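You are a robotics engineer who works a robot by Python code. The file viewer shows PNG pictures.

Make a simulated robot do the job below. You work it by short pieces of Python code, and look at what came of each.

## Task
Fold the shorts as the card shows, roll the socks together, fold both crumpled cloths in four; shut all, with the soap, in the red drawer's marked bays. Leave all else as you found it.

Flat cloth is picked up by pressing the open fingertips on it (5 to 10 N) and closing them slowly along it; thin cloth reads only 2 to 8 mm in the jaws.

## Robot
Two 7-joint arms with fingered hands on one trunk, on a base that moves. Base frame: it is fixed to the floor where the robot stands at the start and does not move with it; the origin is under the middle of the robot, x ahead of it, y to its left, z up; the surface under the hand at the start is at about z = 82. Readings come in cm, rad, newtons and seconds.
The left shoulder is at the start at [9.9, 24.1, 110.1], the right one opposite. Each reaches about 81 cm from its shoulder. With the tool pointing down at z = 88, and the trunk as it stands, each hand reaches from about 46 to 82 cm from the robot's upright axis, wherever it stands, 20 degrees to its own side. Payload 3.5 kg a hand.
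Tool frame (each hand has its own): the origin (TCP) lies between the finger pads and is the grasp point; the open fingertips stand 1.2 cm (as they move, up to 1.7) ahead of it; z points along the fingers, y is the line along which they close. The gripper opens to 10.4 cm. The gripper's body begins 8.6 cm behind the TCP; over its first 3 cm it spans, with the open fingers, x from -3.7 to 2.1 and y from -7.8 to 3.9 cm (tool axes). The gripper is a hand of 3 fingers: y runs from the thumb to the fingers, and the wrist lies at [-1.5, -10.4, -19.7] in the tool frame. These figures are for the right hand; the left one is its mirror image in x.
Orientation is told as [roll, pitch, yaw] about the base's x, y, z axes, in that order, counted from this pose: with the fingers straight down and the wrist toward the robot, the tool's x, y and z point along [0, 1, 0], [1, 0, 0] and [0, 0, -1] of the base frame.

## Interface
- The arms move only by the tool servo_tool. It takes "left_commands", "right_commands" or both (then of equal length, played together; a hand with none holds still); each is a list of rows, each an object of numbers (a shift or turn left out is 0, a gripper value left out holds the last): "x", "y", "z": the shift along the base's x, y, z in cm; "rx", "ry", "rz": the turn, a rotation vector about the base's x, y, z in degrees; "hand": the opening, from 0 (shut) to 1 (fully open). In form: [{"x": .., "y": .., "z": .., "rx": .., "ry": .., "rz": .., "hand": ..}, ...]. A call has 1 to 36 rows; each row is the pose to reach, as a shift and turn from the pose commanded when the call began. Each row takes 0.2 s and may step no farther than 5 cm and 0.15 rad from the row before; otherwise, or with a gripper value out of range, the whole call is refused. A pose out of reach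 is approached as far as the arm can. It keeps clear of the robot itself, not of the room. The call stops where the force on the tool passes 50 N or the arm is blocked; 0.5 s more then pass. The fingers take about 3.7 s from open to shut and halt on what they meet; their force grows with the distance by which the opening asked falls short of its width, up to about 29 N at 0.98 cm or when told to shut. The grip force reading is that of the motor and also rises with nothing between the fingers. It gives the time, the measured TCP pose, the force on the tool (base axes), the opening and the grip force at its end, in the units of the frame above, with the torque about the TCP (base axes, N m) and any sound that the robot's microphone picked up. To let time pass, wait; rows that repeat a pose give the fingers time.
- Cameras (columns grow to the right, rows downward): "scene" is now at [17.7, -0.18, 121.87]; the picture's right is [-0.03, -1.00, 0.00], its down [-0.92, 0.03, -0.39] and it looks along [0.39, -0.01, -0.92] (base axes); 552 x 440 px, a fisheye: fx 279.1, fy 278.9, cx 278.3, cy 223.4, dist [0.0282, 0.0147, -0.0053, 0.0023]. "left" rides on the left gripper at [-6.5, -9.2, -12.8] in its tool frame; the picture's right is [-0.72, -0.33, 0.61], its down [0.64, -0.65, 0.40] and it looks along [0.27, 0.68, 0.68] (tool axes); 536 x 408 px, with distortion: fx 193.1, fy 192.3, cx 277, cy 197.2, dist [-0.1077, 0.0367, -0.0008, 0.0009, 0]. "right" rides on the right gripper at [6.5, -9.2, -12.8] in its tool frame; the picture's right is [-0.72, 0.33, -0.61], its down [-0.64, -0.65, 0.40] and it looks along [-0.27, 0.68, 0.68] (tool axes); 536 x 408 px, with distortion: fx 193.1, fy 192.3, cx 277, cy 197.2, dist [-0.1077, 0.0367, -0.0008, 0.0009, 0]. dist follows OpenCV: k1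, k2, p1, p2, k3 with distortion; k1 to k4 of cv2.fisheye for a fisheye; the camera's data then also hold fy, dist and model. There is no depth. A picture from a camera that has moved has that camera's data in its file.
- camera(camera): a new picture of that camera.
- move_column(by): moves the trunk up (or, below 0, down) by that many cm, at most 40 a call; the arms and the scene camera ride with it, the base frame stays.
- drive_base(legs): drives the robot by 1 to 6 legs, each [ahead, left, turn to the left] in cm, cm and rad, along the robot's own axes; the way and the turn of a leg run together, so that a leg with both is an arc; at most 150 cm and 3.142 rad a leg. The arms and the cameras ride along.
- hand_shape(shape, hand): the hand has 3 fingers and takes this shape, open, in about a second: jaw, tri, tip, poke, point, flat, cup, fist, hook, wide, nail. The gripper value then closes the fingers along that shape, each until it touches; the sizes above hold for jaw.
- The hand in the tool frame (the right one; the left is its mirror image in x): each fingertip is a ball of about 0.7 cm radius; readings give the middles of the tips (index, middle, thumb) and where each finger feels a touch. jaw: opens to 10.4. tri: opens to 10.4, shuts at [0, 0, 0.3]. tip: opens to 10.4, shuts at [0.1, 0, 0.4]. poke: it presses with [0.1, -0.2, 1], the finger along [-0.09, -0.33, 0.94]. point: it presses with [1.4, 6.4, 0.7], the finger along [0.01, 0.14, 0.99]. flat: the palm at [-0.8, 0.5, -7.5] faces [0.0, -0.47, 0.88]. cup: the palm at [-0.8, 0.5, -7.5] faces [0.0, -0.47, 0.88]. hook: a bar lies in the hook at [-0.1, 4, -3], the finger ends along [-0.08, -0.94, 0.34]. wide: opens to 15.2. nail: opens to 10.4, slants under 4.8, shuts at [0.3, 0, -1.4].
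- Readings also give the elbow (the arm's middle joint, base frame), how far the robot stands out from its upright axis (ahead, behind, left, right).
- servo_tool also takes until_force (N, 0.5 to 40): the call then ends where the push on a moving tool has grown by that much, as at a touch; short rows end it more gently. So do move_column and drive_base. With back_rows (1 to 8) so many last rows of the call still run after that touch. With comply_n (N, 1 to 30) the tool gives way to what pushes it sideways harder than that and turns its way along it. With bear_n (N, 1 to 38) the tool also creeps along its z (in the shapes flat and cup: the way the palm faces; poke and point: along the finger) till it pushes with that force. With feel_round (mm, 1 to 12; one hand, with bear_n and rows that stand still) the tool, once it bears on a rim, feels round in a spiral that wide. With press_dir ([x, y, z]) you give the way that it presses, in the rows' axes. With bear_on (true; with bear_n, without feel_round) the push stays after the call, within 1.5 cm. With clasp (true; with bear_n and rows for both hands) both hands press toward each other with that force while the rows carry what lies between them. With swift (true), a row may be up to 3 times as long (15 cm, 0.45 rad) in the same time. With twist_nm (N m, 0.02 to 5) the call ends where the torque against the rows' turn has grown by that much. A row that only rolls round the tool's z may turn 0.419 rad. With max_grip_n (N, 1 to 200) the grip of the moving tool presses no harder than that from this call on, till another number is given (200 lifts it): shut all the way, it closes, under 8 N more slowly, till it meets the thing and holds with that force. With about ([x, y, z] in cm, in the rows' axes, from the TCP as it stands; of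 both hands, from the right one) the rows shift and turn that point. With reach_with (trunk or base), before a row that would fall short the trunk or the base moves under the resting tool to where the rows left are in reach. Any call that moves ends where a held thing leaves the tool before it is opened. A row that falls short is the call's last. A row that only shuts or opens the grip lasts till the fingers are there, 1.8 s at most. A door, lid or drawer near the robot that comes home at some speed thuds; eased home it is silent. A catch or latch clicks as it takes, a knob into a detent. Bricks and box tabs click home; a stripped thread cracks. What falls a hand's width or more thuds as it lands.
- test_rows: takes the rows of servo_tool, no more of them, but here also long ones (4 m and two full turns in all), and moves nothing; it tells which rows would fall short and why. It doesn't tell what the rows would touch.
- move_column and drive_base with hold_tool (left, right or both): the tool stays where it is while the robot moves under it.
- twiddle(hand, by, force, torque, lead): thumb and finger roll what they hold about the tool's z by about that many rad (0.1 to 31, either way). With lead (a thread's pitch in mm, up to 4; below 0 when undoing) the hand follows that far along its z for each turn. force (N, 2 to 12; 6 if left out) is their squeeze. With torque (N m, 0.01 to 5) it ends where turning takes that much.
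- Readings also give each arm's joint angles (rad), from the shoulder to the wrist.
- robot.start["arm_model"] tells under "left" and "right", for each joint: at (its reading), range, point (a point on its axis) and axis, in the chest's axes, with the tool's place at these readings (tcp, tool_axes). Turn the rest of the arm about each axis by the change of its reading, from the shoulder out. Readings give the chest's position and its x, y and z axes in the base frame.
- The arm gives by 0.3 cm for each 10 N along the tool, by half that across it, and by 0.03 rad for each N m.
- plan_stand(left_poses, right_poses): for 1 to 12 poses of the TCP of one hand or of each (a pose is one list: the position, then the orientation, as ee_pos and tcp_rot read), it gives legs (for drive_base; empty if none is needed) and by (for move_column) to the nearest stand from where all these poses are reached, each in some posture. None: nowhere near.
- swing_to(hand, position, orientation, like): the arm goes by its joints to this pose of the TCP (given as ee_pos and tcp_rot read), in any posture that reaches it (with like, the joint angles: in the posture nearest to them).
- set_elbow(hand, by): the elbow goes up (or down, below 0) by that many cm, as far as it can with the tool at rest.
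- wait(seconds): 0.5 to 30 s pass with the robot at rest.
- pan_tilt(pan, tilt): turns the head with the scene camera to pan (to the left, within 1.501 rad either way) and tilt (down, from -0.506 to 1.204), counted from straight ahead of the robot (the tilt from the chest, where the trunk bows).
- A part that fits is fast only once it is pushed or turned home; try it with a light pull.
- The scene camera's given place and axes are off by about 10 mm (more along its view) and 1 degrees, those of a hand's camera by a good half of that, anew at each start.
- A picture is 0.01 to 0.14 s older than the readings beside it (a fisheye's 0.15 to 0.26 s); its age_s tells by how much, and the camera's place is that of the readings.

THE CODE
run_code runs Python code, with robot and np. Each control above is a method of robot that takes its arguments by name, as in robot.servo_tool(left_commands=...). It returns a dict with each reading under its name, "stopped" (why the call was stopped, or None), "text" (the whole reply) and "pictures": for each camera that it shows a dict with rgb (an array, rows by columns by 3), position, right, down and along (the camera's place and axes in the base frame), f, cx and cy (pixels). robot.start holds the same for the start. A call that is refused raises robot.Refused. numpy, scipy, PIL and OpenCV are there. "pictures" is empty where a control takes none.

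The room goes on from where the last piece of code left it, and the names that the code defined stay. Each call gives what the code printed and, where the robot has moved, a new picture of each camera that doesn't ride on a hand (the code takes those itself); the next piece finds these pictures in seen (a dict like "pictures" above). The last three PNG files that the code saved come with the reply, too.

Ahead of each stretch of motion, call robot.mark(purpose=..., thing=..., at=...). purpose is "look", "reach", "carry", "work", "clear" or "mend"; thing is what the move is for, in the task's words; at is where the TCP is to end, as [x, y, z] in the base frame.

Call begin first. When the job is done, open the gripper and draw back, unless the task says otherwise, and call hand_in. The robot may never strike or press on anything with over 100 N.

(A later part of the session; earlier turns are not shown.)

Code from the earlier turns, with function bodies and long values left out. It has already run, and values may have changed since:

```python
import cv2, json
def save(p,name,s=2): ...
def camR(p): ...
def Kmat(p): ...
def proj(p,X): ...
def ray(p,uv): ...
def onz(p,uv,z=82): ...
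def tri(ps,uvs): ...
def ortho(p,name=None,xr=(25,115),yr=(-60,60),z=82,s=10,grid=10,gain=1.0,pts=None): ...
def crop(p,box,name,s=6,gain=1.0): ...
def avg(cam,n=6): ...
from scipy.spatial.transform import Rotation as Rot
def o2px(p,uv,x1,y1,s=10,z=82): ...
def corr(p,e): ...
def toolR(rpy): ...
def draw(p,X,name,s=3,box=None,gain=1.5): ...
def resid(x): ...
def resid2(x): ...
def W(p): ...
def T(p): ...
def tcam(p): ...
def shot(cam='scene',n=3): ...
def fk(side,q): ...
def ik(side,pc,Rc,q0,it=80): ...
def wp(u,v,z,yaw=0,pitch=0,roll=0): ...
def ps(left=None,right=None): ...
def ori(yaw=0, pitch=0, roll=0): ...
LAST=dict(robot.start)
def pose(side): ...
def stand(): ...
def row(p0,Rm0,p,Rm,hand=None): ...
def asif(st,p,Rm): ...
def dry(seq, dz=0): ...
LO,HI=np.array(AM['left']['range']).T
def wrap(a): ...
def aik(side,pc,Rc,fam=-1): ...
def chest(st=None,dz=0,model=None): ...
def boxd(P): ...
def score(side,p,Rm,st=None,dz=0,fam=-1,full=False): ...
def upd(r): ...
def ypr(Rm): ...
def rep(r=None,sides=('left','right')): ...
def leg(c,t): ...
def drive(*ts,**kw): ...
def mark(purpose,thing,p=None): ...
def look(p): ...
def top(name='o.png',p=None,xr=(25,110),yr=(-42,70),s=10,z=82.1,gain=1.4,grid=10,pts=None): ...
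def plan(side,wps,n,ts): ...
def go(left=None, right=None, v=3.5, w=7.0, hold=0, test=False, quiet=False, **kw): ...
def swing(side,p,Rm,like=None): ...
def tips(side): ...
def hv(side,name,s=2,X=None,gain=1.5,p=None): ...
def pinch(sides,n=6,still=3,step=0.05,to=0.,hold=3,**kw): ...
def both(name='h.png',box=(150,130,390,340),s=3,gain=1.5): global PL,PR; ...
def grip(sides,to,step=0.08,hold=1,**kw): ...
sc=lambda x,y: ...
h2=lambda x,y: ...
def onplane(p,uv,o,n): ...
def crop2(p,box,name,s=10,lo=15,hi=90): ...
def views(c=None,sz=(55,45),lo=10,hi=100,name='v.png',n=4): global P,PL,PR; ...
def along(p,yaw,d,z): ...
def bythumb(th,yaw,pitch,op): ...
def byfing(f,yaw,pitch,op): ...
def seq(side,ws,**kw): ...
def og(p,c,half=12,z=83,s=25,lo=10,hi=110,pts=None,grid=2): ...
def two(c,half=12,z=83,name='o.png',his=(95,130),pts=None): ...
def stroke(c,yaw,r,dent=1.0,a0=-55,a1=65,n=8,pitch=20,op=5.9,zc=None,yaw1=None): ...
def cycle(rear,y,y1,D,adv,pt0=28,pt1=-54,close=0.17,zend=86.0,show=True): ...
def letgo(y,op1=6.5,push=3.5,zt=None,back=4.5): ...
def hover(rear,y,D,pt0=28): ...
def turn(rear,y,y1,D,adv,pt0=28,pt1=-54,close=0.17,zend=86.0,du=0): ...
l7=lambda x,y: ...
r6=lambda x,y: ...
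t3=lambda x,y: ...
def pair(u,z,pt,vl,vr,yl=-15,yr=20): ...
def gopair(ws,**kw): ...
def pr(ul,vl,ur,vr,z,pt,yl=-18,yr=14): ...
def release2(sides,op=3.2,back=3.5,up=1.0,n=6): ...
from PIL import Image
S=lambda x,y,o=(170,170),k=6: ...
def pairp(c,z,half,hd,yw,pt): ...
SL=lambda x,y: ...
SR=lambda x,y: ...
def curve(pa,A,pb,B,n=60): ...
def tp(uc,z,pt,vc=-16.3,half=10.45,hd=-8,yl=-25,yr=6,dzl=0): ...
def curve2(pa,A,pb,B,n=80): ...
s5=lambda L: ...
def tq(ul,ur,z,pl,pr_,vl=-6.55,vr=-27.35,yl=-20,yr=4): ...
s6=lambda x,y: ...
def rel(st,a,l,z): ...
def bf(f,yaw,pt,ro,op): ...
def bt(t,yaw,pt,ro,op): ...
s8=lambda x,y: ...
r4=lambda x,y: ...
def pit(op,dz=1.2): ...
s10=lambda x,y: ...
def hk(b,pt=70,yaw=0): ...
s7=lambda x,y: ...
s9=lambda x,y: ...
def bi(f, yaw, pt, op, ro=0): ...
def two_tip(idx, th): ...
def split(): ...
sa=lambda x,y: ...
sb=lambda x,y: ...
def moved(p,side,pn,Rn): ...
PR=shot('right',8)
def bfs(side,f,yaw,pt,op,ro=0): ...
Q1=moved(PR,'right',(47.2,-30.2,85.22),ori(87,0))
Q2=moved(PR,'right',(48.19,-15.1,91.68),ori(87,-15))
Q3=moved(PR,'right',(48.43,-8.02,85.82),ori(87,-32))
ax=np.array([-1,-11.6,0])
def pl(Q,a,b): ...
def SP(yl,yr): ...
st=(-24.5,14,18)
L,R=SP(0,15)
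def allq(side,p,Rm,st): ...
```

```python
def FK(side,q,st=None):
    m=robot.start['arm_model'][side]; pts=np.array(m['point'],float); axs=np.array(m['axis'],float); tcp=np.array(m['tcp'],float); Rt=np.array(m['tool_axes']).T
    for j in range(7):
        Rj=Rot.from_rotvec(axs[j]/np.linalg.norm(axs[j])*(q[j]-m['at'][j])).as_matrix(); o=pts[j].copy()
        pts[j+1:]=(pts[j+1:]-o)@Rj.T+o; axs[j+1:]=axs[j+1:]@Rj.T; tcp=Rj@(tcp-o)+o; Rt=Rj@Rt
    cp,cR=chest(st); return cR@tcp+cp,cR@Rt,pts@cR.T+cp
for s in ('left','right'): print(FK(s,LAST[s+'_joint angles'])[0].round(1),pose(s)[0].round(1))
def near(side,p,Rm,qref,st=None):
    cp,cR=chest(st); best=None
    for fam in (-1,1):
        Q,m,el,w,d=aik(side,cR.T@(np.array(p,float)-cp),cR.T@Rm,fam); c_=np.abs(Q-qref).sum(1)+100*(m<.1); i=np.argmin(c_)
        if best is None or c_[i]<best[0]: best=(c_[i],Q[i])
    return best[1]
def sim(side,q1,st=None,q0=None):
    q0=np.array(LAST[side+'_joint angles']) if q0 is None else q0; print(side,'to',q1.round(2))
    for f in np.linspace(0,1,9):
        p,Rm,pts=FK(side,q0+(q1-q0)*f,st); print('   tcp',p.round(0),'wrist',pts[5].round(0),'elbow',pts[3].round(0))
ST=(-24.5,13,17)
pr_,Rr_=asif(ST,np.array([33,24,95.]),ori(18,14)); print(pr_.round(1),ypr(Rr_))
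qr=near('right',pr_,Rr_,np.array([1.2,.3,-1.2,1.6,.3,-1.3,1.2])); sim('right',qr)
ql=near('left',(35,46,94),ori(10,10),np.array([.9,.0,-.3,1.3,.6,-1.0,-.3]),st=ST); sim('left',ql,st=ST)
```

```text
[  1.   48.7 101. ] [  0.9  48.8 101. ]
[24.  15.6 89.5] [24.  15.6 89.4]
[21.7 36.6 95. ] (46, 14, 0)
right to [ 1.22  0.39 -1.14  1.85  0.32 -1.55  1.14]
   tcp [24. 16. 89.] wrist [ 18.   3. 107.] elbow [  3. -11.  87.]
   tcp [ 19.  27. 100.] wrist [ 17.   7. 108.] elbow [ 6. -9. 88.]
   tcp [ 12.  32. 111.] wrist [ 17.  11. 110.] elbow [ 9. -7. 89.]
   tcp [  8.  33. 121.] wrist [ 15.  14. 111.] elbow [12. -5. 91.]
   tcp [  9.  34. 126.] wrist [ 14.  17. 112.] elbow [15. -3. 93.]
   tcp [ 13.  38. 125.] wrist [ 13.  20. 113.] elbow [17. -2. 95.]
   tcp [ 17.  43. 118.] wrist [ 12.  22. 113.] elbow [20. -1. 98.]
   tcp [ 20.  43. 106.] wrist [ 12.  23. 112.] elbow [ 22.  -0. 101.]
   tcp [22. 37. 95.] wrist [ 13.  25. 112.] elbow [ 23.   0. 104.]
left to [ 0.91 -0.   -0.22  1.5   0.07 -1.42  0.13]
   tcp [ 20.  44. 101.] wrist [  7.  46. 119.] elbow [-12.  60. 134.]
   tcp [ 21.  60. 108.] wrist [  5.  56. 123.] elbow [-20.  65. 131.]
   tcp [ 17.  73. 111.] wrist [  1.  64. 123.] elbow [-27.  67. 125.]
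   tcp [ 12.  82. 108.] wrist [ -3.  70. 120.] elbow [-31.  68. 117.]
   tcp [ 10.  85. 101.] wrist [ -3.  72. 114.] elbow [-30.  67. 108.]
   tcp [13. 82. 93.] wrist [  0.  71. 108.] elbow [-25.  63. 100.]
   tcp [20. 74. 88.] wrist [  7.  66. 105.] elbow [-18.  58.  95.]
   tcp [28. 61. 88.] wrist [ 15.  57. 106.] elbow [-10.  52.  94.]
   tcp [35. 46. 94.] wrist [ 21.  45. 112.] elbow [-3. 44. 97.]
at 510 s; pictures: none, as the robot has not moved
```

```python
def evalswing(side,q0,q1,st=None,n=13):
    ps_=[FK(side,q0+(q1-q0)*f,st) for f in np.linspace(0,1,n)]; Tt=np.array([p[0] for p in ps_]); Wr=np.array([p[2][5] for p in ps_]); El=np.array([p[2][3] for p in ps_])
    a,b=Tt[0],Tt[-1]; t=np.clip((Tt-a)@(b-a)/max(1e-6,(b-a)@(b-a)),0,1); dev=np.linalg.norm(Tt-a-np.outer(t,b-a),axis=1).max()
    cp,cR=chest(st); body=min(boxd((Tt-cp)@cR).min(),boxd((Wr-cp)@cR).min())
    return dict(dev=dev,sink=min(a[2],b[2])-Tt[:,2].min(),vmax=max(Tt[:,1].max()+8,Wr[:,1].max()+8,El[:,1].max()+7),zmin=min(Tt[:,2].min()-5,El[:,2].min()-7),body=body,L=np.linalg.norm(np.diff(Tt,axis=0),axis=1).sum(),end=b,R=ps_[-1][1],el=El[-1])
from scipy.optimize import minimize
q0=np.array(LAST['left_joint angles']); qd=np.array([.7,.25,-.4,1.7,.5,-1.1,0.])
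def cost(q):
    e=evalswing('left',q0,q,n=9); h=lambda x:max(0,x)**2
    return np.sum((q-qd)**2)+.3*(h(e['dev']-14)+h(e['sink']-3)+h(e['vmax']-62)+h(84-e['zmin'])+h(14-e['body']))+30*h(q[1]-1.0)+.01*e['L']
res=minimize(cost,(q0+qd)/2,method='Powell',options=dict(maxiter=8)); ql=res.x; e=evalswing('left',q0,ql); print(ql.round(2),{k:np.round(v,1) for k,v in e.items() if k!='R'},ypr(e['R'])); sim('left',ql)
q0r=np.array(LAST['right_joint angles']); qdr=np.array([1.1,.4,-1.4,1.7,-.3,-1.3,1.6])
def costr(q):
    e=evalswing('right',q0r,q,n=9); h=lambda x:max(0,x)**2
    return np.sum((q-qdr)**2)+.3*(h(e['dev']-15)+h(e['sink']-1)+h(e['end'][1]-30)+h(92-e['end'][2])+h(79.5-e['zmin'])+h(12-e['body']))+30*h(q[5]+.5)+.01*e['L']
res=minimize(costr,qdr,method='Powell',options=dict(maxiter=8)); qr=res.x; e=evalswing('right',q0r,qr); print(qr.round(2),{k:np.round(v,1) for k,v in e.items() if k!='R'},ypr(e['R'])); sim('right',qr)
```

```text
[ 0.38  0.44  0.01  2.71  0.69 -0.73  0.07] {'dev': np.float64(12.0), 'sink': np.float64(0.0), 'vmax': np.float64(62.4), 'zmin': np.float64(84.0), 'body': np.float64(13.9), 'L': np.float64(37.1), 'end': array([ -3.3,  38.1, 121. ]), 'el': array([-38.6,  37.2,  91. ])} (-23, 75, 34)
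left to [ 0.38  0.44  0.01  2.71  0.69 -0.73  0.07]
   tcp [  1.  49. 101.] wrist [-11.  44. 119.] elbow [-35.  47. 134.]
   tcp [ -4.  53. 103.] wrist [-17.  47. 120.] elbow [-43.  48. 132.]
   tcp [ -7.  54. 104.] wrist [-22.  48. 120.] elbow [-49.  47. 127.]
   tcp [ -9.  54. 105.] wrist [-26.  48. 119.] elbow [-54.  46. 121.]
   tcp [-10.  53. 106.] wrist [-28.  47. 117.] elbow [-56.  45. 114.]
   tcp [ -8.  50. 107.] wrist [-28.  45. 115.] elbow [-55.  43. 107.]
   tcp [ -6.  47. 110.] wrist [-28.  42. 114.] elbow [-51.  41. 100.]
   tcp [ -4.  43. 115.] wrist [-26.  40. 114.] elbow [-46.  39.  94.]
   tcp [ -3.  38. 121.] wrist [-25.  37. 115.] elbow [-39.  37.  91.]
[ 1.91  0.37 -1.34  1.9  -1.05 -1.41  1.41] {'dev': np.float64(14.4), 'sink': np.float64(0.0), 'vmax': np.float64(43.1), 'zmin': np.float64(80.0), 'body': np.float64(15.7), 'L': np.float64(81.8), 'end': array([ 13.3,  30. , 150.2]), 'el': array([ 24.6,   2.8, 123. ])} (-139, 52, 178)
right to [ 1.91  0.37 -1.34  1.9  -1.05 -1.41  1.41]
   tcp [24. 16. 89.] wrist [ 18.   3. 107.] elbow [  3. -11.  87.]
   tcp [ 22.  28. 102.] wrist [ 17.   8. 111.] elbow [ 8. -7. 89.]
   tcp [ 15.  34. 116.] wrist [ 16.  12. 115.] elbow [12. -3. 91.]
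   tcp [  8.  35. 127.] wrist [ 14.  15. 119.] elbow [16. -0. 95.]
   tcp [  2.  33. 136.] wrist [ 11.  18. 122.] elbow [ 20.   2. 100.]
   tcp [  1.  31. 142.] wrist [  9.  20. 124.] elbow [ 22.   4. 105.]
   tcp [  2.  31. 146.] wrist [  7.  21. 126.] elbow [ 24.   4. 111.]
   tcp [  6.  31. 149.] wrist [  7.  23. 128.] elbow [ 25.   4. 117.]
   tcp [ 13.  30. 150.] wrist [  7.  24. 130.] elbow [ 25.   3. 123.]
at 510 s; pictures: none, as the robot has not moved
```

```python
pl_,Rl_=asif(ST,np.array([33,46,95.]),ori(12,14))
def cost(q):
    e=evalswing('left',q0,q,n=9); h=lambda x:max(0,x)**2
    rot=Rot.from_matrix(e['R']@Rl_.T).magnitude()
    return .5*np.sum((q-qd)**2)+.3*(h(e['dev']-15)+h(e['sink']-3)+h(e['vmax']-63.5)+h(82-e['zmin'])+h(13-e['body']))+30*h(q[1]-1.05)+100*h(q[3]-2.42)+.02*e['L']+1.0*rot**2
res=minimize(cost,np.array([.38,.5,0,2.4,.7,-1.2,.1]),method='Powell',options=dict(maxiter=12)); ql=res.x; e=evalswing('left',q0,ql); print(ql.round(2),{k:np.round(v,1) for k,v in e.items() if k!='R'},ypr(e['R'])); sim('left',ql)
cp,cR=chest(); p,Rm=pose('right'); Q,m,el,w,d=aik('right',cR.T@(p-cp),cR.T@Rm,1); e_=el@cR.T+cp
for i in range(0,len(Q),max(1,len(Q)//30)):
    if m[i]>-.3: print(Q[i].round(2),e_[i].round(0))
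```

```text
[-0.24  0.79  0.27  2.44  0.88 -0.77  0.18] {'dev': np.float64(8.2), 'sink': np.float64(0.0), 'vmax': np.float64(63.8), 'zmin': np.float64(89.1), 'body': np.float64(23.3), 'L': np.float64(26.1), 'end': array([-11.8,  48.8,  94.1]), 'el': array([-54.9,  33.5,  96.7])} (28, 30, -9)
left to [-0.24  0.79  0.27  2.44  0.88 -0.77  0.18]
   tcp [  1.  49. 101.] wrist [-11.  44. 119.] elbow [-35.  47. 134.]
   tcp [ -3.  52. 101.] wrist [-16.  47. 119.] elbow [-41.  48. 131.]
   tcp [ -7.  55. 101.] wrist [-20.  49. 118.] elbow [-46.  48. 128.]
   tcp [-10.  56. 100.] wrist [-24.  50. 117.] elbow [-51.  47. 123.]
   tcp [-12.  56.  98.] wrist [-27.  50. 114.] elbow [-54.  46. 118.]
   tcp [-14.  55.  97.] wrist [-29.  49. 112.] elbow [-56.  43. 113.]
   tcp [-14.  53.  95.] wrist [-30.  48. 110.] elbow [-57.  41. 107.]
   tcp [-13.  51.  94.] wrist [-31.  46. 107.] elbow [-57.  37. 102.]
   tcp [-12.  49.  94.] wrist [-31.  44. 105.] elbow [-55.  33.  97.]
[ 2.34 -0.38  2.8   2.42  2.72  1.17  0.52] [  9.  13. 131.]
[ 2.27 -0.52  2.69  2.42  2.71  1.24  0.68] [  6.  15. 129.]
[ 2.18 -0.66  2.57  2.42  2.71  1.31  0.84] [  3.  17. 126.]
[ 0.38 -0.58  0.49  2.42  3.14  1.71  2.29] [-6.  5. 92.]
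[ 0.31 -0.43  0.38  2.42 -3.07  1.71  2.46] [-5.  1. 90.]
[ 0.25 -0.28  0.29  2.42 -3.01  1.69  2.63] [-3. -2. 88.]
[ 0.21 -0.13  0.2   2.42 -2.94  1.66  2.8 ] [-1. -6. 87.]
[ 0.19  0.02  0.13  2.42 -2.88  1.62  2.96] [  2. -10.  87.]
[ 0.17  0.18  0.05  2.42 -2.83  1.57  3.12] [  5. -13.  87.]
[ 0.17  0.34 -0.02  2.42 -2.78  1.52 -3.  ] [  8. -16.  89.]
[ 0.18  0.5  -0.1   2.42 -2.75  1.46 -2.85] [ 11. -19.  90.]
[ 0.21  0.65 -0.19  2.42 -2.72  1.39 -2.69] [ 14. -21.  93.]
[ 0.26  0.8  -0.3   2.42 -2.71  1.32 -2.53] [ 17. -23.  96.]
[ 0.35  0.95 -0.44  2.42 -2.71  1.25 -2.38] [ 20. -24.  99.]
[ 0.5   1.09 -0.65  2.42 -2.71  1.18 -2.21] [ 22. -25. 103.]
[ 0.78  1.19 -0.98  2.42 -2.74  1.11 -2.04] [ 24. -24. 107.]
[ 1.22  1.25 -1.47  2.42 -2.77  1.05 -1.87] [ 26. -24. 111.]
[ 1.69  1.22 -1.99  2.42 -2.82  0.99 -1.68] [ 27. -22. 115.]
[ 2.03  1.13 -2.38  2.42 -2.88  0.94 -1.49] [ 28. -20. 119.]
[ 2.23  1.   -2.63  2.42 -2.96  0.91 -1.28] [ 28. -17. 123.]
[ 2.34  0.86 -2.79  2.42 -3.04  0.88 -1.07] [ 27. -14. 126.]
at 510 s; pictures: none, as the robot has not moved
```

```python
import inspect
print(stand(), pose('left'), pose('right'))
```

```text
[-23.70461125  -0.32435386  45.31803102] (array([  0.93812356,  48.76231767, 101.01      ]), array([[-0.45165598,  0.88425427,  0.11874876],
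       [ 0.89217842,  0.44689165,  0.06561646],
       [ 0.00495381,  0.13558114, -0.99075386]])) (array([24.03719366, 15.55421232, 89.43      ]), array([[-0.83488383,  0.54039971,  0.10458076],
       [ 0.55033914,  0.81616729,  0.1760619 ],
       [ 0.00978841,  0.20454612, -0.97880799]]))
at 510 s; pictures: none, as the robot has not moved
```

```python
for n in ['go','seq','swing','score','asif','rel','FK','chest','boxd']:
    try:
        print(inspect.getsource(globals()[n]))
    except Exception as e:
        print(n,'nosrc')
print(LO,HI)
print(LAST['text'])
p=shot(); Image.fromarray(cv2.resize(p['rgb'],None,fx=2,fy=2,interpolation=cv2.INTER_CUBIC)).save('s.png')
top('o.png',p,xr=(0,80),yr=(-10,70),s=10,z=83)
```

```text
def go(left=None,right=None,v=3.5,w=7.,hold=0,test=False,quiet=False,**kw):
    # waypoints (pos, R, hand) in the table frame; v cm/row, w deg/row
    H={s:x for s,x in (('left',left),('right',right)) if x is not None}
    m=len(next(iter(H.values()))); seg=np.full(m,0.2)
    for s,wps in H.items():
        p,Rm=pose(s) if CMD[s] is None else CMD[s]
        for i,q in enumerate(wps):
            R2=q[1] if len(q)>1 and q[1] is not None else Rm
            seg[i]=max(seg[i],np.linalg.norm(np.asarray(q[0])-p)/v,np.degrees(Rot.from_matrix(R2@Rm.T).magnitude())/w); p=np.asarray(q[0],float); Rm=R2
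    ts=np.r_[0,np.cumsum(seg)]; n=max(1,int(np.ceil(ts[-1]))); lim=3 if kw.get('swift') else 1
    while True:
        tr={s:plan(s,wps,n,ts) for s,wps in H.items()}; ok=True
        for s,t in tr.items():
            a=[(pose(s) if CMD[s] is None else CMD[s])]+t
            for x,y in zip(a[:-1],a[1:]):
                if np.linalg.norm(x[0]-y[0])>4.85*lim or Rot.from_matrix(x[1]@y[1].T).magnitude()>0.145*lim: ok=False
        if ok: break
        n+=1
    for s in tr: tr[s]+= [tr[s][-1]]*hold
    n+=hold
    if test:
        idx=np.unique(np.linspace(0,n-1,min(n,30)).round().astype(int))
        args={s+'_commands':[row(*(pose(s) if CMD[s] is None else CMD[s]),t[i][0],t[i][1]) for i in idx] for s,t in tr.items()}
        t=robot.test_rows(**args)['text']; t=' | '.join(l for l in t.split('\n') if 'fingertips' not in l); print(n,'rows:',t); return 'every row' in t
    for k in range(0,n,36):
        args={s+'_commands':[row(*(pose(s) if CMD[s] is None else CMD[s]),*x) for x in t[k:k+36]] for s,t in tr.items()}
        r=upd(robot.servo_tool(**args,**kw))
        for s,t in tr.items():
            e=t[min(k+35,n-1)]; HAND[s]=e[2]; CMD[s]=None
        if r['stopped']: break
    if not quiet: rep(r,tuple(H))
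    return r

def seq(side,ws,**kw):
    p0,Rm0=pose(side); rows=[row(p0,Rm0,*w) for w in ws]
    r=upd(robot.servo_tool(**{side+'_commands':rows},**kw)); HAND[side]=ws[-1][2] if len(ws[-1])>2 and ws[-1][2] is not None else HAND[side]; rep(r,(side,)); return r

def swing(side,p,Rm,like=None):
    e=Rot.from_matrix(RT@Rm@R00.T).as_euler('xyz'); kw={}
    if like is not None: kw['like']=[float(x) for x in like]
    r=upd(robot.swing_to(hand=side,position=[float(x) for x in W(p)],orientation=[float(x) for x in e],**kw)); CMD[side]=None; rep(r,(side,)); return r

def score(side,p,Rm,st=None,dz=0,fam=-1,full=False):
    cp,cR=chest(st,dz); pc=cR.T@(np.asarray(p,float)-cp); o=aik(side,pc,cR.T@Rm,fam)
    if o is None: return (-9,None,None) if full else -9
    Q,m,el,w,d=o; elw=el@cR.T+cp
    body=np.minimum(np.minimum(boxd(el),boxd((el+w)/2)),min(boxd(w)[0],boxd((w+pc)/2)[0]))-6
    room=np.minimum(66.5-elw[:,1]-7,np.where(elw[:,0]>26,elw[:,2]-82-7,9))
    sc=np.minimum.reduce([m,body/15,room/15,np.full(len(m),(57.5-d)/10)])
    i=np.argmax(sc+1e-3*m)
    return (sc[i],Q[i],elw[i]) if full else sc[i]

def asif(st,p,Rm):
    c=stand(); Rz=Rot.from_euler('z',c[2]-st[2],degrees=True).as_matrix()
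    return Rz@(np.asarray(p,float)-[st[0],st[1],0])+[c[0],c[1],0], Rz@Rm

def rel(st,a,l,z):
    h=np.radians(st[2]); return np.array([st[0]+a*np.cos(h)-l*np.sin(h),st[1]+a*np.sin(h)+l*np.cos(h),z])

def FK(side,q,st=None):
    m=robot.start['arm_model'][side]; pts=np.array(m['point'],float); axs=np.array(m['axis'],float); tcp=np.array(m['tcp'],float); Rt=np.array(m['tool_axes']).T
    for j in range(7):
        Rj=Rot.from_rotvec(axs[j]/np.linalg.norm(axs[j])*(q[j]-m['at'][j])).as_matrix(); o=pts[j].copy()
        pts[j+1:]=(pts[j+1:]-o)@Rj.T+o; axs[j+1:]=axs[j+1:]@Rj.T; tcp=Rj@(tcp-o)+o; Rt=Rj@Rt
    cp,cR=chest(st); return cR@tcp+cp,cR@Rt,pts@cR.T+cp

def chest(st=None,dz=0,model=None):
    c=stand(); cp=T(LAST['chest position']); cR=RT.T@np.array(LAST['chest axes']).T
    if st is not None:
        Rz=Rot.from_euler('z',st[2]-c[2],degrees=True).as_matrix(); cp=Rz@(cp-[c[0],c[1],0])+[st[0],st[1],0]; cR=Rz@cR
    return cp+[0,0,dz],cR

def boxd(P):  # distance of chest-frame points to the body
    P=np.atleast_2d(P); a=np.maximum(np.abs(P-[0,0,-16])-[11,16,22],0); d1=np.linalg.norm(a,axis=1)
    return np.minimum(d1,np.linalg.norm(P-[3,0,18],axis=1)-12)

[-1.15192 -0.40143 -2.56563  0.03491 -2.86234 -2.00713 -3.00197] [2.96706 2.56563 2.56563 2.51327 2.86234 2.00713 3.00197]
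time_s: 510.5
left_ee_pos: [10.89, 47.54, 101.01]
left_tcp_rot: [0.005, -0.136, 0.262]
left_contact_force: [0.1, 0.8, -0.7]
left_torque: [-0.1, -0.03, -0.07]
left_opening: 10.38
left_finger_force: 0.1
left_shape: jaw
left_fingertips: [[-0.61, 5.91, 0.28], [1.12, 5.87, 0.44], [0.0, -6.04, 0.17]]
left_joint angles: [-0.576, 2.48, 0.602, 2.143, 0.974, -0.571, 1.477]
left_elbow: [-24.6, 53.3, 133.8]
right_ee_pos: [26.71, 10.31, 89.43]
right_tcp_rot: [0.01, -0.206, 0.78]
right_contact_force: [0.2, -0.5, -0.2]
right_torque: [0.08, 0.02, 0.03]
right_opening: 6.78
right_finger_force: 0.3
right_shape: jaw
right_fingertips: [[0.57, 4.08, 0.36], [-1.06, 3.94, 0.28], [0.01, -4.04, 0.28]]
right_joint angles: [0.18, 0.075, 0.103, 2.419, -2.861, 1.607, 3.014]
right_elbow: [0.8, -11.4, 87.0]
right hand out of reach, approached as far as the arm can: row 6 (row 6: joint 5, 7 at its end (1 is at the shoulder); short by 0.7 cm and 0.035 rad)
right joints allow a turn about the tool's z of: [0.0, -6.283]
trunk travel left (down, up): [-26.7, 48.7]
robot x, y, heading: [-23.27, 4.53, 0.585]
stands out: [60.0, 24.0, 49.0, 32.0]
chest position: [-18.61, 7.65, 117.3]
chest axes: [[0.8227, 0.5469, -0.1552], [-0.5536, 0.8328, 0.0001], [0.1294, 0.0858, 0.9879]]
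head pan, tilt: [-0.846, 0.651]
at 510 s; pictures: s.png, o.png
```

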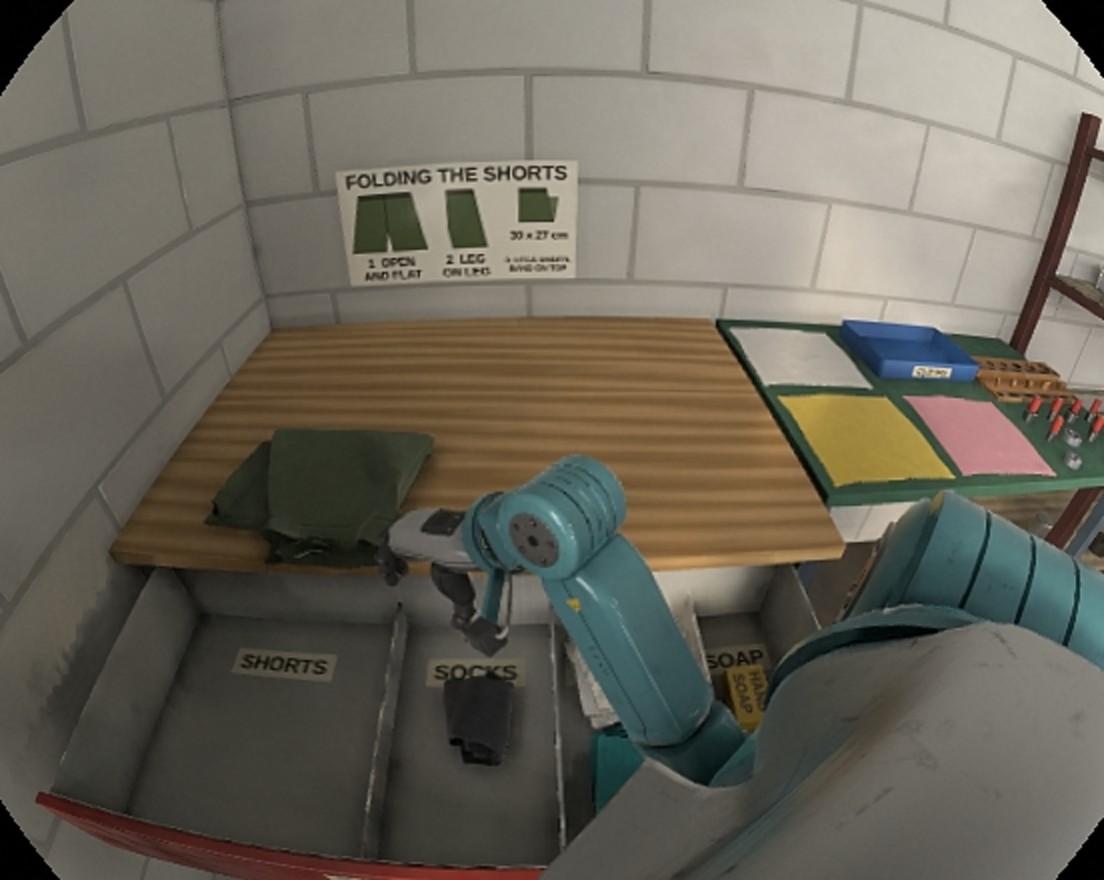

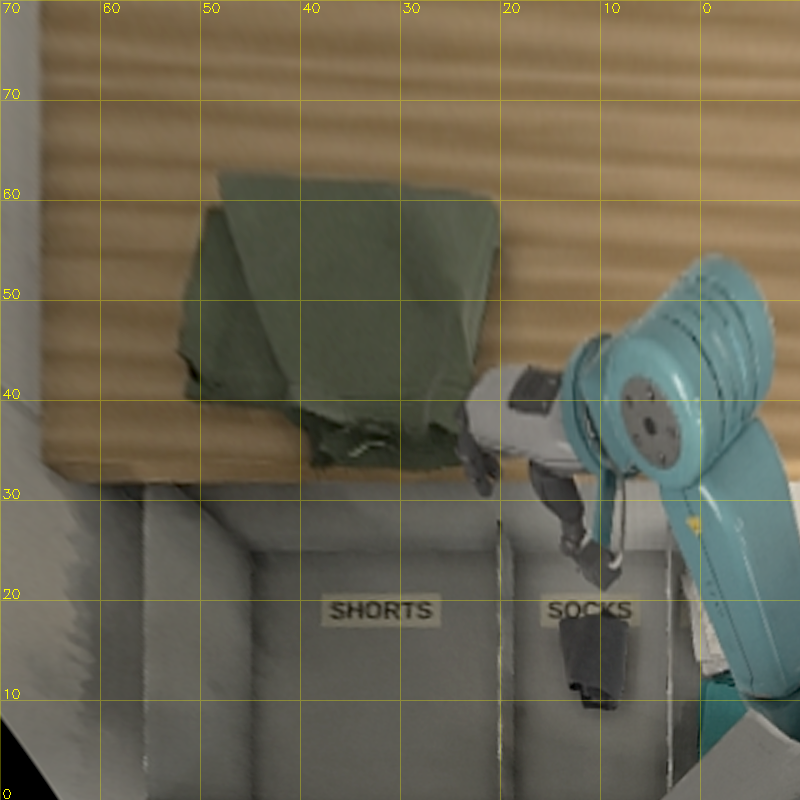

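```python
import sys
ST=(-24.5,13,17)
L,R=SP(12,20)
for s,K in (('left',L),('right',R)):
    for k in K:
        sc,q,el=score(s,k[0],k[1],ST,full=True); print(s,np.round(k[0],1),ypr(k[1]),round(sc,2),None if q is None else q.round(2),None if el is None else el.round(0))
q0=np.array(LAST['right_joint angles'])
res=[]
cp,cR=chest(ST)
for tp in [(38,26,92),(36,24,96),(40,20,95),(34,20,100),(42,28,90),(42,26,98)]:
  for pt in (14,30,45,60):
    for yw in (20,40,60):
      Rm=ori(yw,pt); o=aik('right',cR.T@(np.array(tp,float)-cp),cR.T@Rm,-1)
      if o is None: continue
      Q,m,el,w,d=o
      for i in range(0,len(Q),2):
        if m[i]<.15: continue
        e=evalswing('right',q0,Q[i],ST); res.append((e['dev'],e['L'],e['sink'],e['zmin'],e['body'],tp,yw,pt,Q[i].round(2),e['el'].round(0)))
res.sort(key=lambda r:r[1]+ 100*(r[2]>3))
for r in res[:15]: print(np.round(r[:5],1),*r[5:])
```

```text
left [40.6 45.7 83.8] (12, 10, 0) 0.36 [ 1.44  0.3  -1.6   0.98  0.72 -0.74  1.  ] [  1.  52. 109.]
left [34.4 51.4 83.3] (12, 46, 0) 0.6 [ 0.5   0.31 -0.45  1.43 -0.6  -0.34  1.02] [-15.  49.  90.]
left [25 52 78] (12, 38, 0) 0.6 [ 0.21  0.38 -0.32  1.68 -0.31 -0.39  0.72] [-23.  49.  89.]
left [17.  52.  68.5] (12, 8, 0) 0.6 [ 0.19  0.39 -0.27  1.66  0.18 -0.82  0.28] [-24.  49.  89.]
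left [16 52 80] (12, 0, 0) 0.54 [ 0.3   0.24 -0.05  1.97  0.24 -1.44  0.07] [-20.  47.  88.]
right [37.5 26.6 84.5] (20, 14, 0) 0.6 [ 1.35  0.34 -1.56  1.47  0.34 -1.12  1.38] [ 18.  -7. 106.]
right [34.5 33.3 84. ] (20, 50, 0) 0.54 [ 1.03  0.13 -1.59  1.32 -0.69 -1.23  1.83] [12. -2. 98.]
right [25.  33.6 78. ] (20, 38, 0) 0.49 [ 0.87  0.09 -1.58  1.44 -0.61 -1.34  1.69] [ 9. -2. 94.]
right [17.  33.6 68.5] (20, 8, 0) 0.4 [ 0.82 -0.   -1.54  1.33 -0.12 -1.3   1.53] [ 7.  1. 93.]
right [16.  33.6 80. ] (20, 0, 0) 0.43 [ 1.18  0.03 -1.59  1.65  0.37 -1.57  1.57] [ 14.   2. 101.]
[ 5.6 32.9  0.  80.  19.5] (42, 28, 90) 40 60 [ 0.57  0.1  -0.45  1.35 -1.91 -0.02  2.17] [ 4. -5. 90.]
[11.3 36.4  0.  80.  19.5] (34, 20, 100) 60 60 [ 0.84  0.88 -0.97  1.89 -1.41 -0.13  2.44] [ 10. -24. 102.]
[10.2 37.   0.  80.  19.5] (36, 24, 96) 60 60 [ 0.91  0.73 -1.1   1.67 -1.8  -0.2   2.78] [ 12. -20. 100.]
[ 8.6 37.4  0.  80.  19.5] (42, 28, 90) 20 60 [ 0.48 -0.18 -0.33  1.34 -1.6  -0.3   1.51] [-1.  2. 90.]
[ 9.8 38.   0.  80.  19.5] (42, 28, 90) 40 60 [ 0.62  0.19 -0.6   1.35 -1.54 -0.13  1.94] [ 6. -7. 91.]
[11.6 40.3  0.  80.  19.5] (38, 26, 92) 20 60 [ 0.34 -0.14 -0.37  1.61 -1.24 -0.35  1.12] [-4. -0. 88.]
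[10.7 40.5  0.  80.  19.5] (42, 28, 90) 20 60 [ 0.52 -0.08 -0.46  1.34 -1.48 -0.42  1.52] [ 1. -0. 90.]
[12.2 41.5  0.  80.  19.5] (42, 28, 90) 40 60 [ 0.69  0.27 -0.75  1.35 -1.45 -0.24  1.98] [ 8. -9. 93.]
[12.9 42.3  0.  80.  19.5] (38, 26, 92) 20 60 [ 0.39 -0.03 -0.49  1.61 -1.23 -0.47  1.23] [-2. -3. 88.]
[14.5 42.5  0.  80.  19.5] (34, 20, 100) 60 60 [ 1.04  0.94 -1.24  1.89 -1.42 -0.27  2.55] [ 12. -25. 105.]
[10.2 43.7  0.  80.  19.5] (40, 20, 95) 60 60 [ 0.9   0.75 -1.04  1.51 -2.59 -0.27 -2.69] [ 12. -21. 101.]
[12.9 43.8  0.  80.  19.5] (42, 28, 90) 20 60 [ 0.57  0.01 -0.6   1.34 -1.38 -0.53  1.55] [ 3. -2. 90.]
[14.9 43.9  0.  80.  19.5] (38, 26, 92) 40 60 [ 0.58  0.36 -0.73  1.62 -1.   -0.3   1.51] [  6. -12.  92.]
[ 9.8 44.   0.  80.  19.5] (38, 26, 92) 60 60 [ 0.82  0.55 -0.96  1.44 -2.65 -0.21 -2.79] [ 11. -16.  97.]
[14.8 44.   0.  80.  19.5] (38, 26, 92) 40 60 [ 0.5   0.27 -0.58  1.62 -0.8  -0.2   1.18] [  3. -10.  90.]
at 510 s; pictures: none, as the robot has not moved
```

```python
SI=(-24.5,0,17)
def cands(side,q0,st,stq,tps,pts_,yws,show=8,mm=.2):
    res=[]; cp,cR=chest(stq)
    for tp in tps:
      for pt in pts_:
        for yw in yws:
          Rm=ori(yw,pt); o=aik(side,cR.T@(np.array(tp,float)-cp),cR.T@Rm,-1)
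          if o is None: continue
          Q,m,el,w,d=o; elw=el@cR.T+cp
          for i in range(len(Q)):
            if m[i]<mm or elw[i,1]>54 or boxd(el[i])[0]<8: continue
            e=evalswing(side,q0,Q[i],st); res.append((e['dev'],e['L'],e['sink'],e['zmin'],e['body'],e['vmax'],tp,yw,pt,Q[i].round(2),elw[i].round(0)))
    res.sort(key=lambda r:r[1]+100*(r[2]>3)+100*(r[0]>19))
    for r in res[:show]: print(np.round(r[:6],1),*r[6:])
    return res
qL=np.array(LAST['left_joint angles']); qR=np.array(LAST['right_joint angles'])
print('left'); rl=cands('left',qL,SI,ST,[(38,45,91),(34,45,95),(30,45,97)],(10,25),(12,),show=10)
print('right 14'); rr=cands('right',qR,ST,ST,[(37,26,91),(36,24,95)],(14,),(20,35))
print('right 30'); rr=cands('right',qR,ST,ST,[(38,26,91),(42,27,91),(36,24,95)],(30,),(20,35))
print('right 42'); rr=cands('right',qR,ST,ST,[(38,26,91),(42,27,91),(36,24,95)],(42,),(20,35))
```

```text
left
[31.8 76.   5.2 86.8 23.9 70.1] (30, 45, 97) 12 25 [ 0.78  0.36 -0.54  1.95  0.11 -1.33  0.57] [-9. 53. 95.]
[32.  76.6  5.4 86.7 23.9 70.3] (30, 45, 97) 12 25 [ 0.75  0.3  -0.47  1.95  0.08 -1.34  0.49] [-9. 51. 94.]
[32.2 77.3  5.5 86.1 23.9 70.5] (30, 45, 97) 12 25 [ 0.71  0.23 -0.41  1.95  0.05 -1.34  0.42] [-9. 49. 93.]
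[32.4 78.1  5.7 85.2 23.9 70.7] (30, 45, 97) 12 25 [ 0.69  0.17 -0.35  1.95  0.03 -1.35  0.34] [-9. 47. 93.]
[32.7 78.9  5.9 84.5 23.9 71. ] (30, 45, 97) 12 25 [ 0.67  0.1  -0.3   1.95 -0.   -1.35  0.26] [-9. 45. 92.]
[33.  79.8  6.1 83.8 23.9 71.3] (30, 45, 97) 12 25 [ 0.65  0.04 -0.24  1.95 -0.03 -1.35  0.19] [-8. 44. 92.]
[33.3 80.8  6.3 83.4 23.9 71.6] (30, 45, 97) 12 25 [ 0.63 -0.03 -0.19  1.95 -0.06 -1.34  0.11] [-8. 42. 92.]
[33.6 81.9  6.4 83.  23.9 71.9] (30, 45, 97) 12 25 [ 0.62 -0.1  -0.14  1.95 -0.09 -1.34  0.03] [-8. 40. 91.]
[34.  83.1  6.5 82.7 23.9 72.3] (30, 45, 97) 12 25 [ 0.61 -0.17 -0.09  1.95 -0.11 -1.33 -0.04] [-8. 38. 92.]
[34.9 83.9  5.5 86.5 23.9 72.9] (30, 45, 97) 12 10 [ 1.    0.36 -0.61  1.78  0.36 -1.54  0.58] [ -5.  54. 100.]
right 14
[27.6 75.2  0.  80.  19.5 34. ] (37, 26, 91) 20 14 [ 0.72 -0.19 -0.34  1.61 -0.25 -1.35  0.29] [ 5.  4. 94.]
[27.8 75.4  0.  80.  19.5 34. ] (37, 26, 91) 20 14 [ 0.74 -0.13 -0.4   1.61 -0.2  -1.37  0.36] [ 6.  3. 94.]
[28.  75.7  0.  80.  19.5 34. ] (37, 26, 91) 20 14 [ 0.77 -0.08 -0.46  1.61 -0.16 -1.38  0.42] [ 7.  1. 94.]
[28.3 76.1  0.  80.  19.5 34. ] (37, 26, 91) 20 14 [ 0.79 -0.02 -0.52  1.61 -0.11 -1.39  0.49] [ 8.  0. 94.]
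[28.7 76.5  0.  80.  19.5 34. ] (37, 26, 91) 20 14 [ 0.83  0.03 -0.58  1.61 -0.07 -1.39  0.56] [ 9. -1. 95.]
[29.1 77.1  0.  80.  19.5 34.2] (37, 26, 91) 20 14 [ 0.86  0.08 -0.65  1.61 -0.02 -1.4   0.62] [10. -2. 95.]
[28.7 77.5  0.  80.  19.5 34. ] (37, 26, 91) 35 14 [ 0.82  0.09 -0.52  1.62  0.2  -1.29  0.28] [10. -3. 95.]
[28.5 77.5  0.  80.  19.5 34. ] (37, 26, 91) 35 14 [ 0.79  0.04 -0.46  1.62  0.16 -1.3   0.22] [ 9. -2. 94.]
right 30
[23.4 66.   0.  80.  19.5 35. ] (42, 27, 91) 20 30 [ 0.68 -0.16 -0.33  1.51 -0.35 -0.93  0.37] [ 4.  3. 93.]
[23.7 66.2  0.  80.  19.5 35. ] (42, 27, 91) 20 30 [ 0.7  -0.11 -0.4   1.51 -0.33 -0.96  0.44] [ 5.  2. 93.]
[24.3 66.4  0.  80.  19.5 34. ] (38, 26, 91) 20 30 [ 0.56 -0.14 -0.38  1.7  -0.37 -1.02  0.37] [ 2.  2. 91.]
[24.  66.5  0.  80.  19.5 35. ] (42, 27, 91) 20 30 [ 0.72 -0.05 -0.46  1.51 -0.31 -0.97  0.51] [ 6.  0. 93.]
[24.6 66.7  0.  80.  19.5 34. ] (38, 26, 91) 20 30 [ 0.58 -0.09 -0.44  1.7  -0.36 -1.04  0.45] [ 3.  0. 91.]
[24.3 67.   0.  80.  19.5 35. ] (42, 27, 91) 20 30 [ 0.75 -0.   -0.52  1.51 -0.28 -0.99  0.58] [ 7. -1. 93.]
[25.  67.1  0.  80.  19.5 34. ] (38, 26, 91) 20 30 [ 0.61 -0.03 -0.5   1.7  -0.34 -1.06  0.52] [ 4. -1. 91.]
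[24.8 67.6  0.  80.  19.5 35. ] (42, 27, 91) 20 30 [ 0.78  0.04 -0.59  1.51 -0.26 -1.01  0.65] [ 8. -2. 94.]
right 42
[19.9 57.8  0.  80.  19.5 35. ] (42, 27, 91) 20 42 [ 0.55 -0.19 -0.3   1.53 -0.52 -0.64  0.44] [ 1.  3. 91.]
[20.1 57.9  0.  80.  19.5 35. ] (42, 27, 91) 20 42 [ 0.57 -0.13 -0.36  1.53 -0.53 -0.67  0.53] [ 2.  1. 91.]
[21.2 58.2  0.  80.  19.5 34. ] (38, 26, 91) 20 42 [ 0.48 -0.05 -0.47  1.7  -0.56 -0.78  0.61] [ 0. -1. 89.]
[20.5 58.2  0.  80.  19.5 35. ] (42, 27, 91) 20 42 [ 0.59 -0.08 -0.42  1.53 -0.54 -0.7   0.61] [ 3.  0. 91.]
[20.9 58.7  0.  80.  19.5 35. ] (42, 27, 91) 20 42 [ 0.62 -0.03 -0.49  1.53 -0.54 -0.73  0.69] [ 4. -1. 91.]
[21.6 58.8  0.  80.  19.5 34. ] (38, 26, 91) 20 42 [ 0.51  0.   -0.53  1.7  -0.56 -0.81  0.69] [ 2. -3. 90.]
[21.3 59.3  0.  80.  19.5 35. ] (42, 27, 91) 20 42 [ 0.65  0.02 -0.55  1.53 -0.53 -0.77  0.77] [ 5. -2. 91.]
[22.1 59.4  0.  80.  19.5 34. ] (38, 26, 91) 20 42 [ 0.54  0.06 -0.59  1.7  -0.56 -0.85  0.77] [ 3. -4. 90.]
at 510 s; pictures: none, as the robot has not moved
```

```python
from scipy.optimize import minimize
def optswing(side,q0,qs,st,hover,Rh,cons,iters=1500):
    rng=np.random.default_rng(0)
    def cost(q):
        e=evalswing(side,q0,q,st,n=9); ang=np.degrees(Rot.from_matrix(e['R']@Rh.T).magnitude())
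        c=e['L']+np.linalg.norm(e['end']-hover)+0.25*ang+5*max(0,e['dev']-16)+5*max(0,e['sink']-2)+5*max(0,e['vmax']-60)+5*max(0,14-e['body'])+5*max(0,91-e['end'][2])
        c+=200*np.maximum(0,LO+.15-q).sum()+200*np.maximum(0,q-HI+.1).sum()+cons(q,e)
        return c,e
    q=np.array(qs,float); c,e=cost(q)
    for k in range(iters):
        qn=q+rng.normal(size=7)*0.1*(rng.random(7)<.5)*rng.random(); cn,en=cost(qn)
        if cn<c: q,c,e=qn,cn,en
    print(side,round(c,1),q.round(2),{k:(np.round(v,1) if k!='R' else ypr(v)) for k,v in e.items()}); return q
ql2=optswing('left',qL,ql,SI,np.array([38,32,91.]),ori(12,15),lambda q,e: 100*max(0,q[1]-.8)+100*max(0,q[2]-.3)+100*max(0,q[5]+.5)+100*max(0,-.3-q[0]))
qr2=optswing('right',qR,[0.55,-0.19,-0.3,1.53,-0.52,-0.64,0.44],ST,np.array([37,26,91.]),ori(20,30),lambda q,e: 100*max(0,q[5]+.5)+100*max(0,-.9-q[4])+5*max(0,91-e['el'][2])+100*max(0,-q[1]))
sim('left',ql2,SI); sim('right',qr2,ST)
```

```text
left 66.3 [-0.23  0.8   0.29  2.41  0.66 -0.5   0.41] {'dev': np.float64(3.6), 'sink': np.float64(0.4), 'vmax': np.float64(62.1), 'zmin': np.float64(90.0), 'body': np.float64(23.9), 'L': np.float64(18.6), 'end': array([ 12.4,  40.9, 100.3]), 'R': (9, 46, -13), 'el': array([-35.7,  45. ,  97. ])}
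right 62.3 [ 0.61  0.   -0.55  1.42 -0.9  -0.5   1.09] {'dev': np.float64(16.0), 'sink': np.float64(0.0), 'vmax': np.float64(37.7), 'zmin': np.float64(80.0), 'body': np.float64(19.5), 'L': np.float64(50.0), 'end': array([42.5, 28.9, 91.8]), 'R': (23, 54, 1), 'el': array([ 4.2, -1.8, 91. ])}
left to [-0.23  0.8   0.29  2.41  0.66 -0.5   0.41]
   tcp [ 20.  31. 101.] wrist [  7.  33. 119.] elbow [-12.  47. 134.]
   tcp [ 19.  36. 102.] wrist [  5.  38. 119.] elbow [-17.  51. 131.]
   tcp [ 18.  39. 102.] wrist [  2.  41. 118.] elbow [-21.  53. 128.]
   tcp [ 16.  42. 102.] wrist [ -0.  44. 117.] elbow [-26.  55. 123.]
   tcp [ 14.  43. 101.] wrist [ -3.  46. 115.] elbow [-29.  55. 118.]
   tcp [ 13.  44. 101.] wrist [ -6.  46. 113.] elbow [-32.  54. 113.]
   tcp [ 12.  43. 100.] wrist [ -7.  46. 110.] elbow [-35.  52. 107.]
   tcp [ 12.  42. 100.] wrist [ -9.  45. 108.] elbow [-36.  49. 102.]
   tcp [ 12.  41. 100.] wrist [ -9.  43. 106.] elbow [-36.  45.  97.]
right to [ 0.61  0.   -0.55  1.42 -0.9  -0.5   1.09]
   tcp [25.  4. 89.] wrist [ 13.  -4. 107.] elbow [-6. -9. 87.]
   tcp [27. 13. 92.] wrist [ 16.  -1. 105.] elbow [-5. -8. 87.]
   tcp [28. 20. 96.] wrist [ 18.   2. 104.] elbow [-3. -7. 88.]
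   tcp [ 28.  25. 100.] wrist [ 19.   5. 102.] elbow [-2. -6. 88.]
   tcp [ 30.  28. 104.] wrist [ 21.   8. 101.] elbow [-1. -5. 88.]
   tcp [ 33.  29. 105.] wrist [ 22.  11. 100.] elbow [ 1. -4. 89.]
   tcp [ 37.  30. 104.] wrist [22. 14. 98.] elbow [ 2. -4. 90.]
   tcp [40. 30. 99.] wrist [23. 16. 97.] elbow [ 3. -3. 90.]
   tcp [42. 29. 92.] wrist [23. 19. 95.] elbow [ 4. -2. 91.]
at 510 s; pictures: none, as the robot has not moved
```

```python
HP=np.array([[x,y,z] for x in (-2.8,2.8) for y in (-6.8,7.4) for z in (1.7,-8)]+[[-9,-11,-13],[-9,-7,-13],[4,-15,-20],[-4,-15,-20]])
vm=0
for f in np.linspace(0,1,21):
    p,Rm,pts=FK('left',qL+(ql2-qL)*f); vm=max(vm,(p+HP@Rm.T)[:,1].max(),pts[3][1]+7,pts[5][1]+7)
print('max v',vm)
p,Rm,_=FK('left',ql2)
if vm<63.5:
    mark('reach','shorts',p); r=swing('left',p,Rm,like=ql2)
```

```text
max v 62.19649964349624
t 514.3 stopped: None
  left [-10.67  53.11 100.36] (38, 46, -13) F [ 0.2  2.5 -2. ] open 10.41 grip 0.1 elb [-55.  34.  98.] q [-0.24  0.83  0.29  2.42  0.61 -0.49  0.48]
at 514 s; pictures: scene
```

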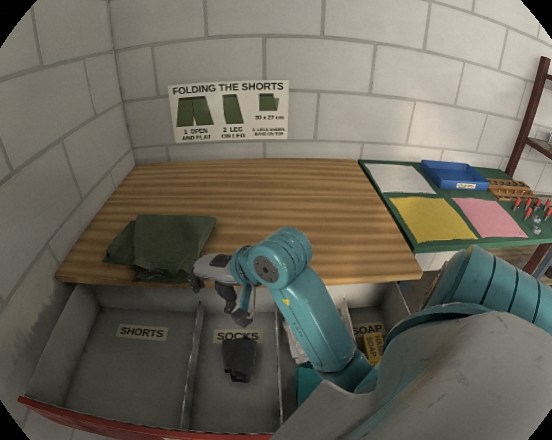

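```python
mark('reach','shorts',(12,53,100))
r=upd(robot.set_elbow(hand='left',by=-9)); rep(r,('left',))
q=np.array(LAST['left_joint angles']); p,Rm,pts=FK('left',q,ST); vm=max((p+HP@Rm.T)[:,1].max(),pts[3][1]+7,pts[5][1]+7); print('at ST',p.round(1),pts[3].round(0),pts[5].round(0),vm)
if vm<64:
    r=drive(ST); rep(r)
```

```text
t 515.5 stopped: None
  left [-10.62  53.08 100.38] (38, 46, -13) F [ 0.2  2.6 -2.4] open 10.41 grip 0.2 elb [-45.  28.  89.] q [-0.03  0.35  0.42  2.42  0.94 -0.89 -0.14]
at ST [ 12.3  53.8 100.4] [-30.  48.  89.] [ -9.  56. 106.] 63.22403248080033
stand [-24.4  13.3  16.9]
t 517.6 stopped: None
  left [ 12.34  54.05 100.28] (9, 46, -13) F [ 1.5  2.  -2.1] open 10.41 grip 0.1 elb [-30.  49.  89.] q [-0.03  0.35  0.42  2.42  0.94 -0.88 -0.14]
  right [24.93  4.48 89.43] (28, 12, 1) F [ 0.4 -0.4  0.4] open 6.36 grip 0.0 elb [-6. -9. 87.] q [ 0.18  0.08  0.1   2.42 -2.86  1.6   3.01]
at 518 s; pictures: scene
```

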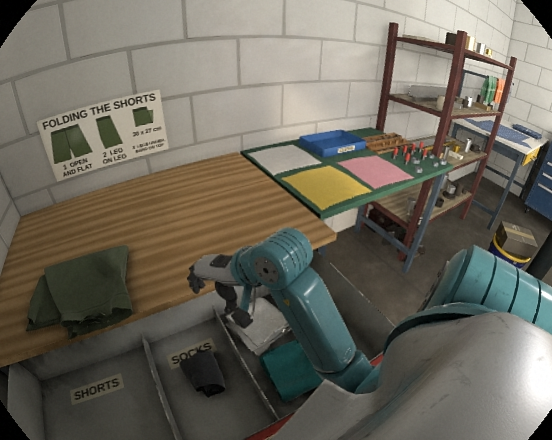

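```python
mark('look','shorts'); look((36,36,80))
P=shot(); top('o.png',P,xr=(26,68),yr=(14,60),s=18,z=82.8,grid=2,gain=1.7)
PL=shot('left'); hv('left','h.png',p=PL,gain=1.8)
```

```text
at 519 s; pictures: scene, o.png, h.png
```

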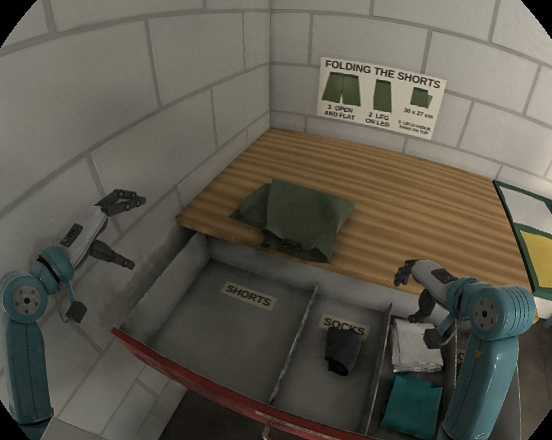

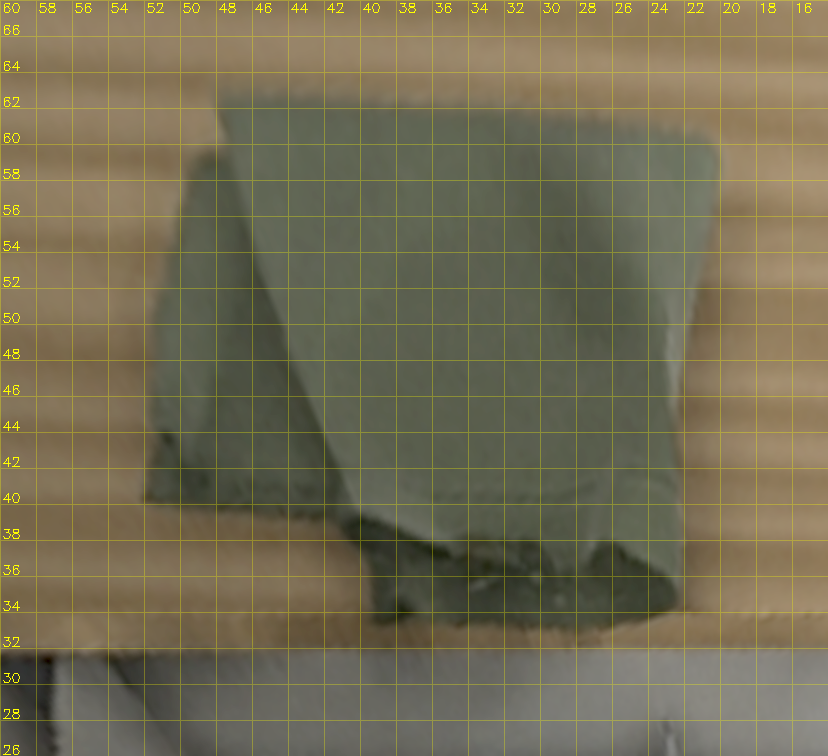

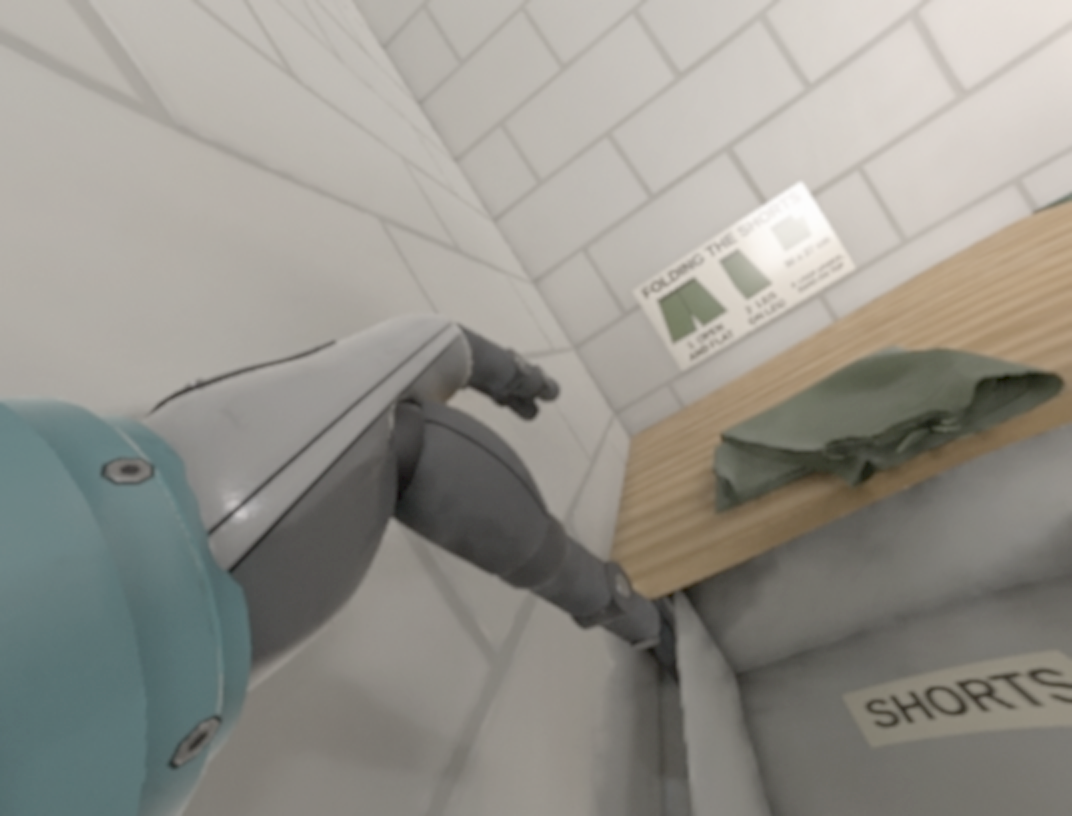

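```python
p,Rm,_=FK('right',qr2); p=p+[0,-1,1]
mark('reach','shorts',p); r=swing('right',p,Rm,like=qr2)
```

```text
t 522.6 stopped: None
  right [42.44 27.98 92.82] (22, 54, 1) F [-1.5 -1.8  1. ] open 6.36 grip 0.0 elb [ 5. -4. 91.] q [ 0.64  0.08 -0.62  1.48 -0.83 -0.56  1.11]
at 523 s; pictures: scene
```

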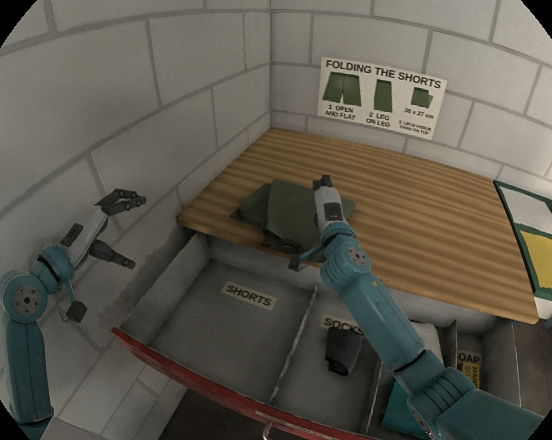

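```python
PR=shot('right'); hv('right','h.png',p=PR,gain=2.0)
L0=bfs('left',(43.4,46.5,87),12,12,4.3); R0=bfs('right',(41.5,28.5,89),20,26,10)
print(L0[0].round(1),R0[0].round(1))
ok=go(left=[((28,49,96),ori(11,28),.7),L0],right=[((39.5,27.5,91.5),ori(21,40),.9),R0],test=True)
```

```text
[40.6 45.7 86.7] [36.4 26.9 86.8]
10 rows: every row is in reach
at 523 s; pictures: scene, h.png
```

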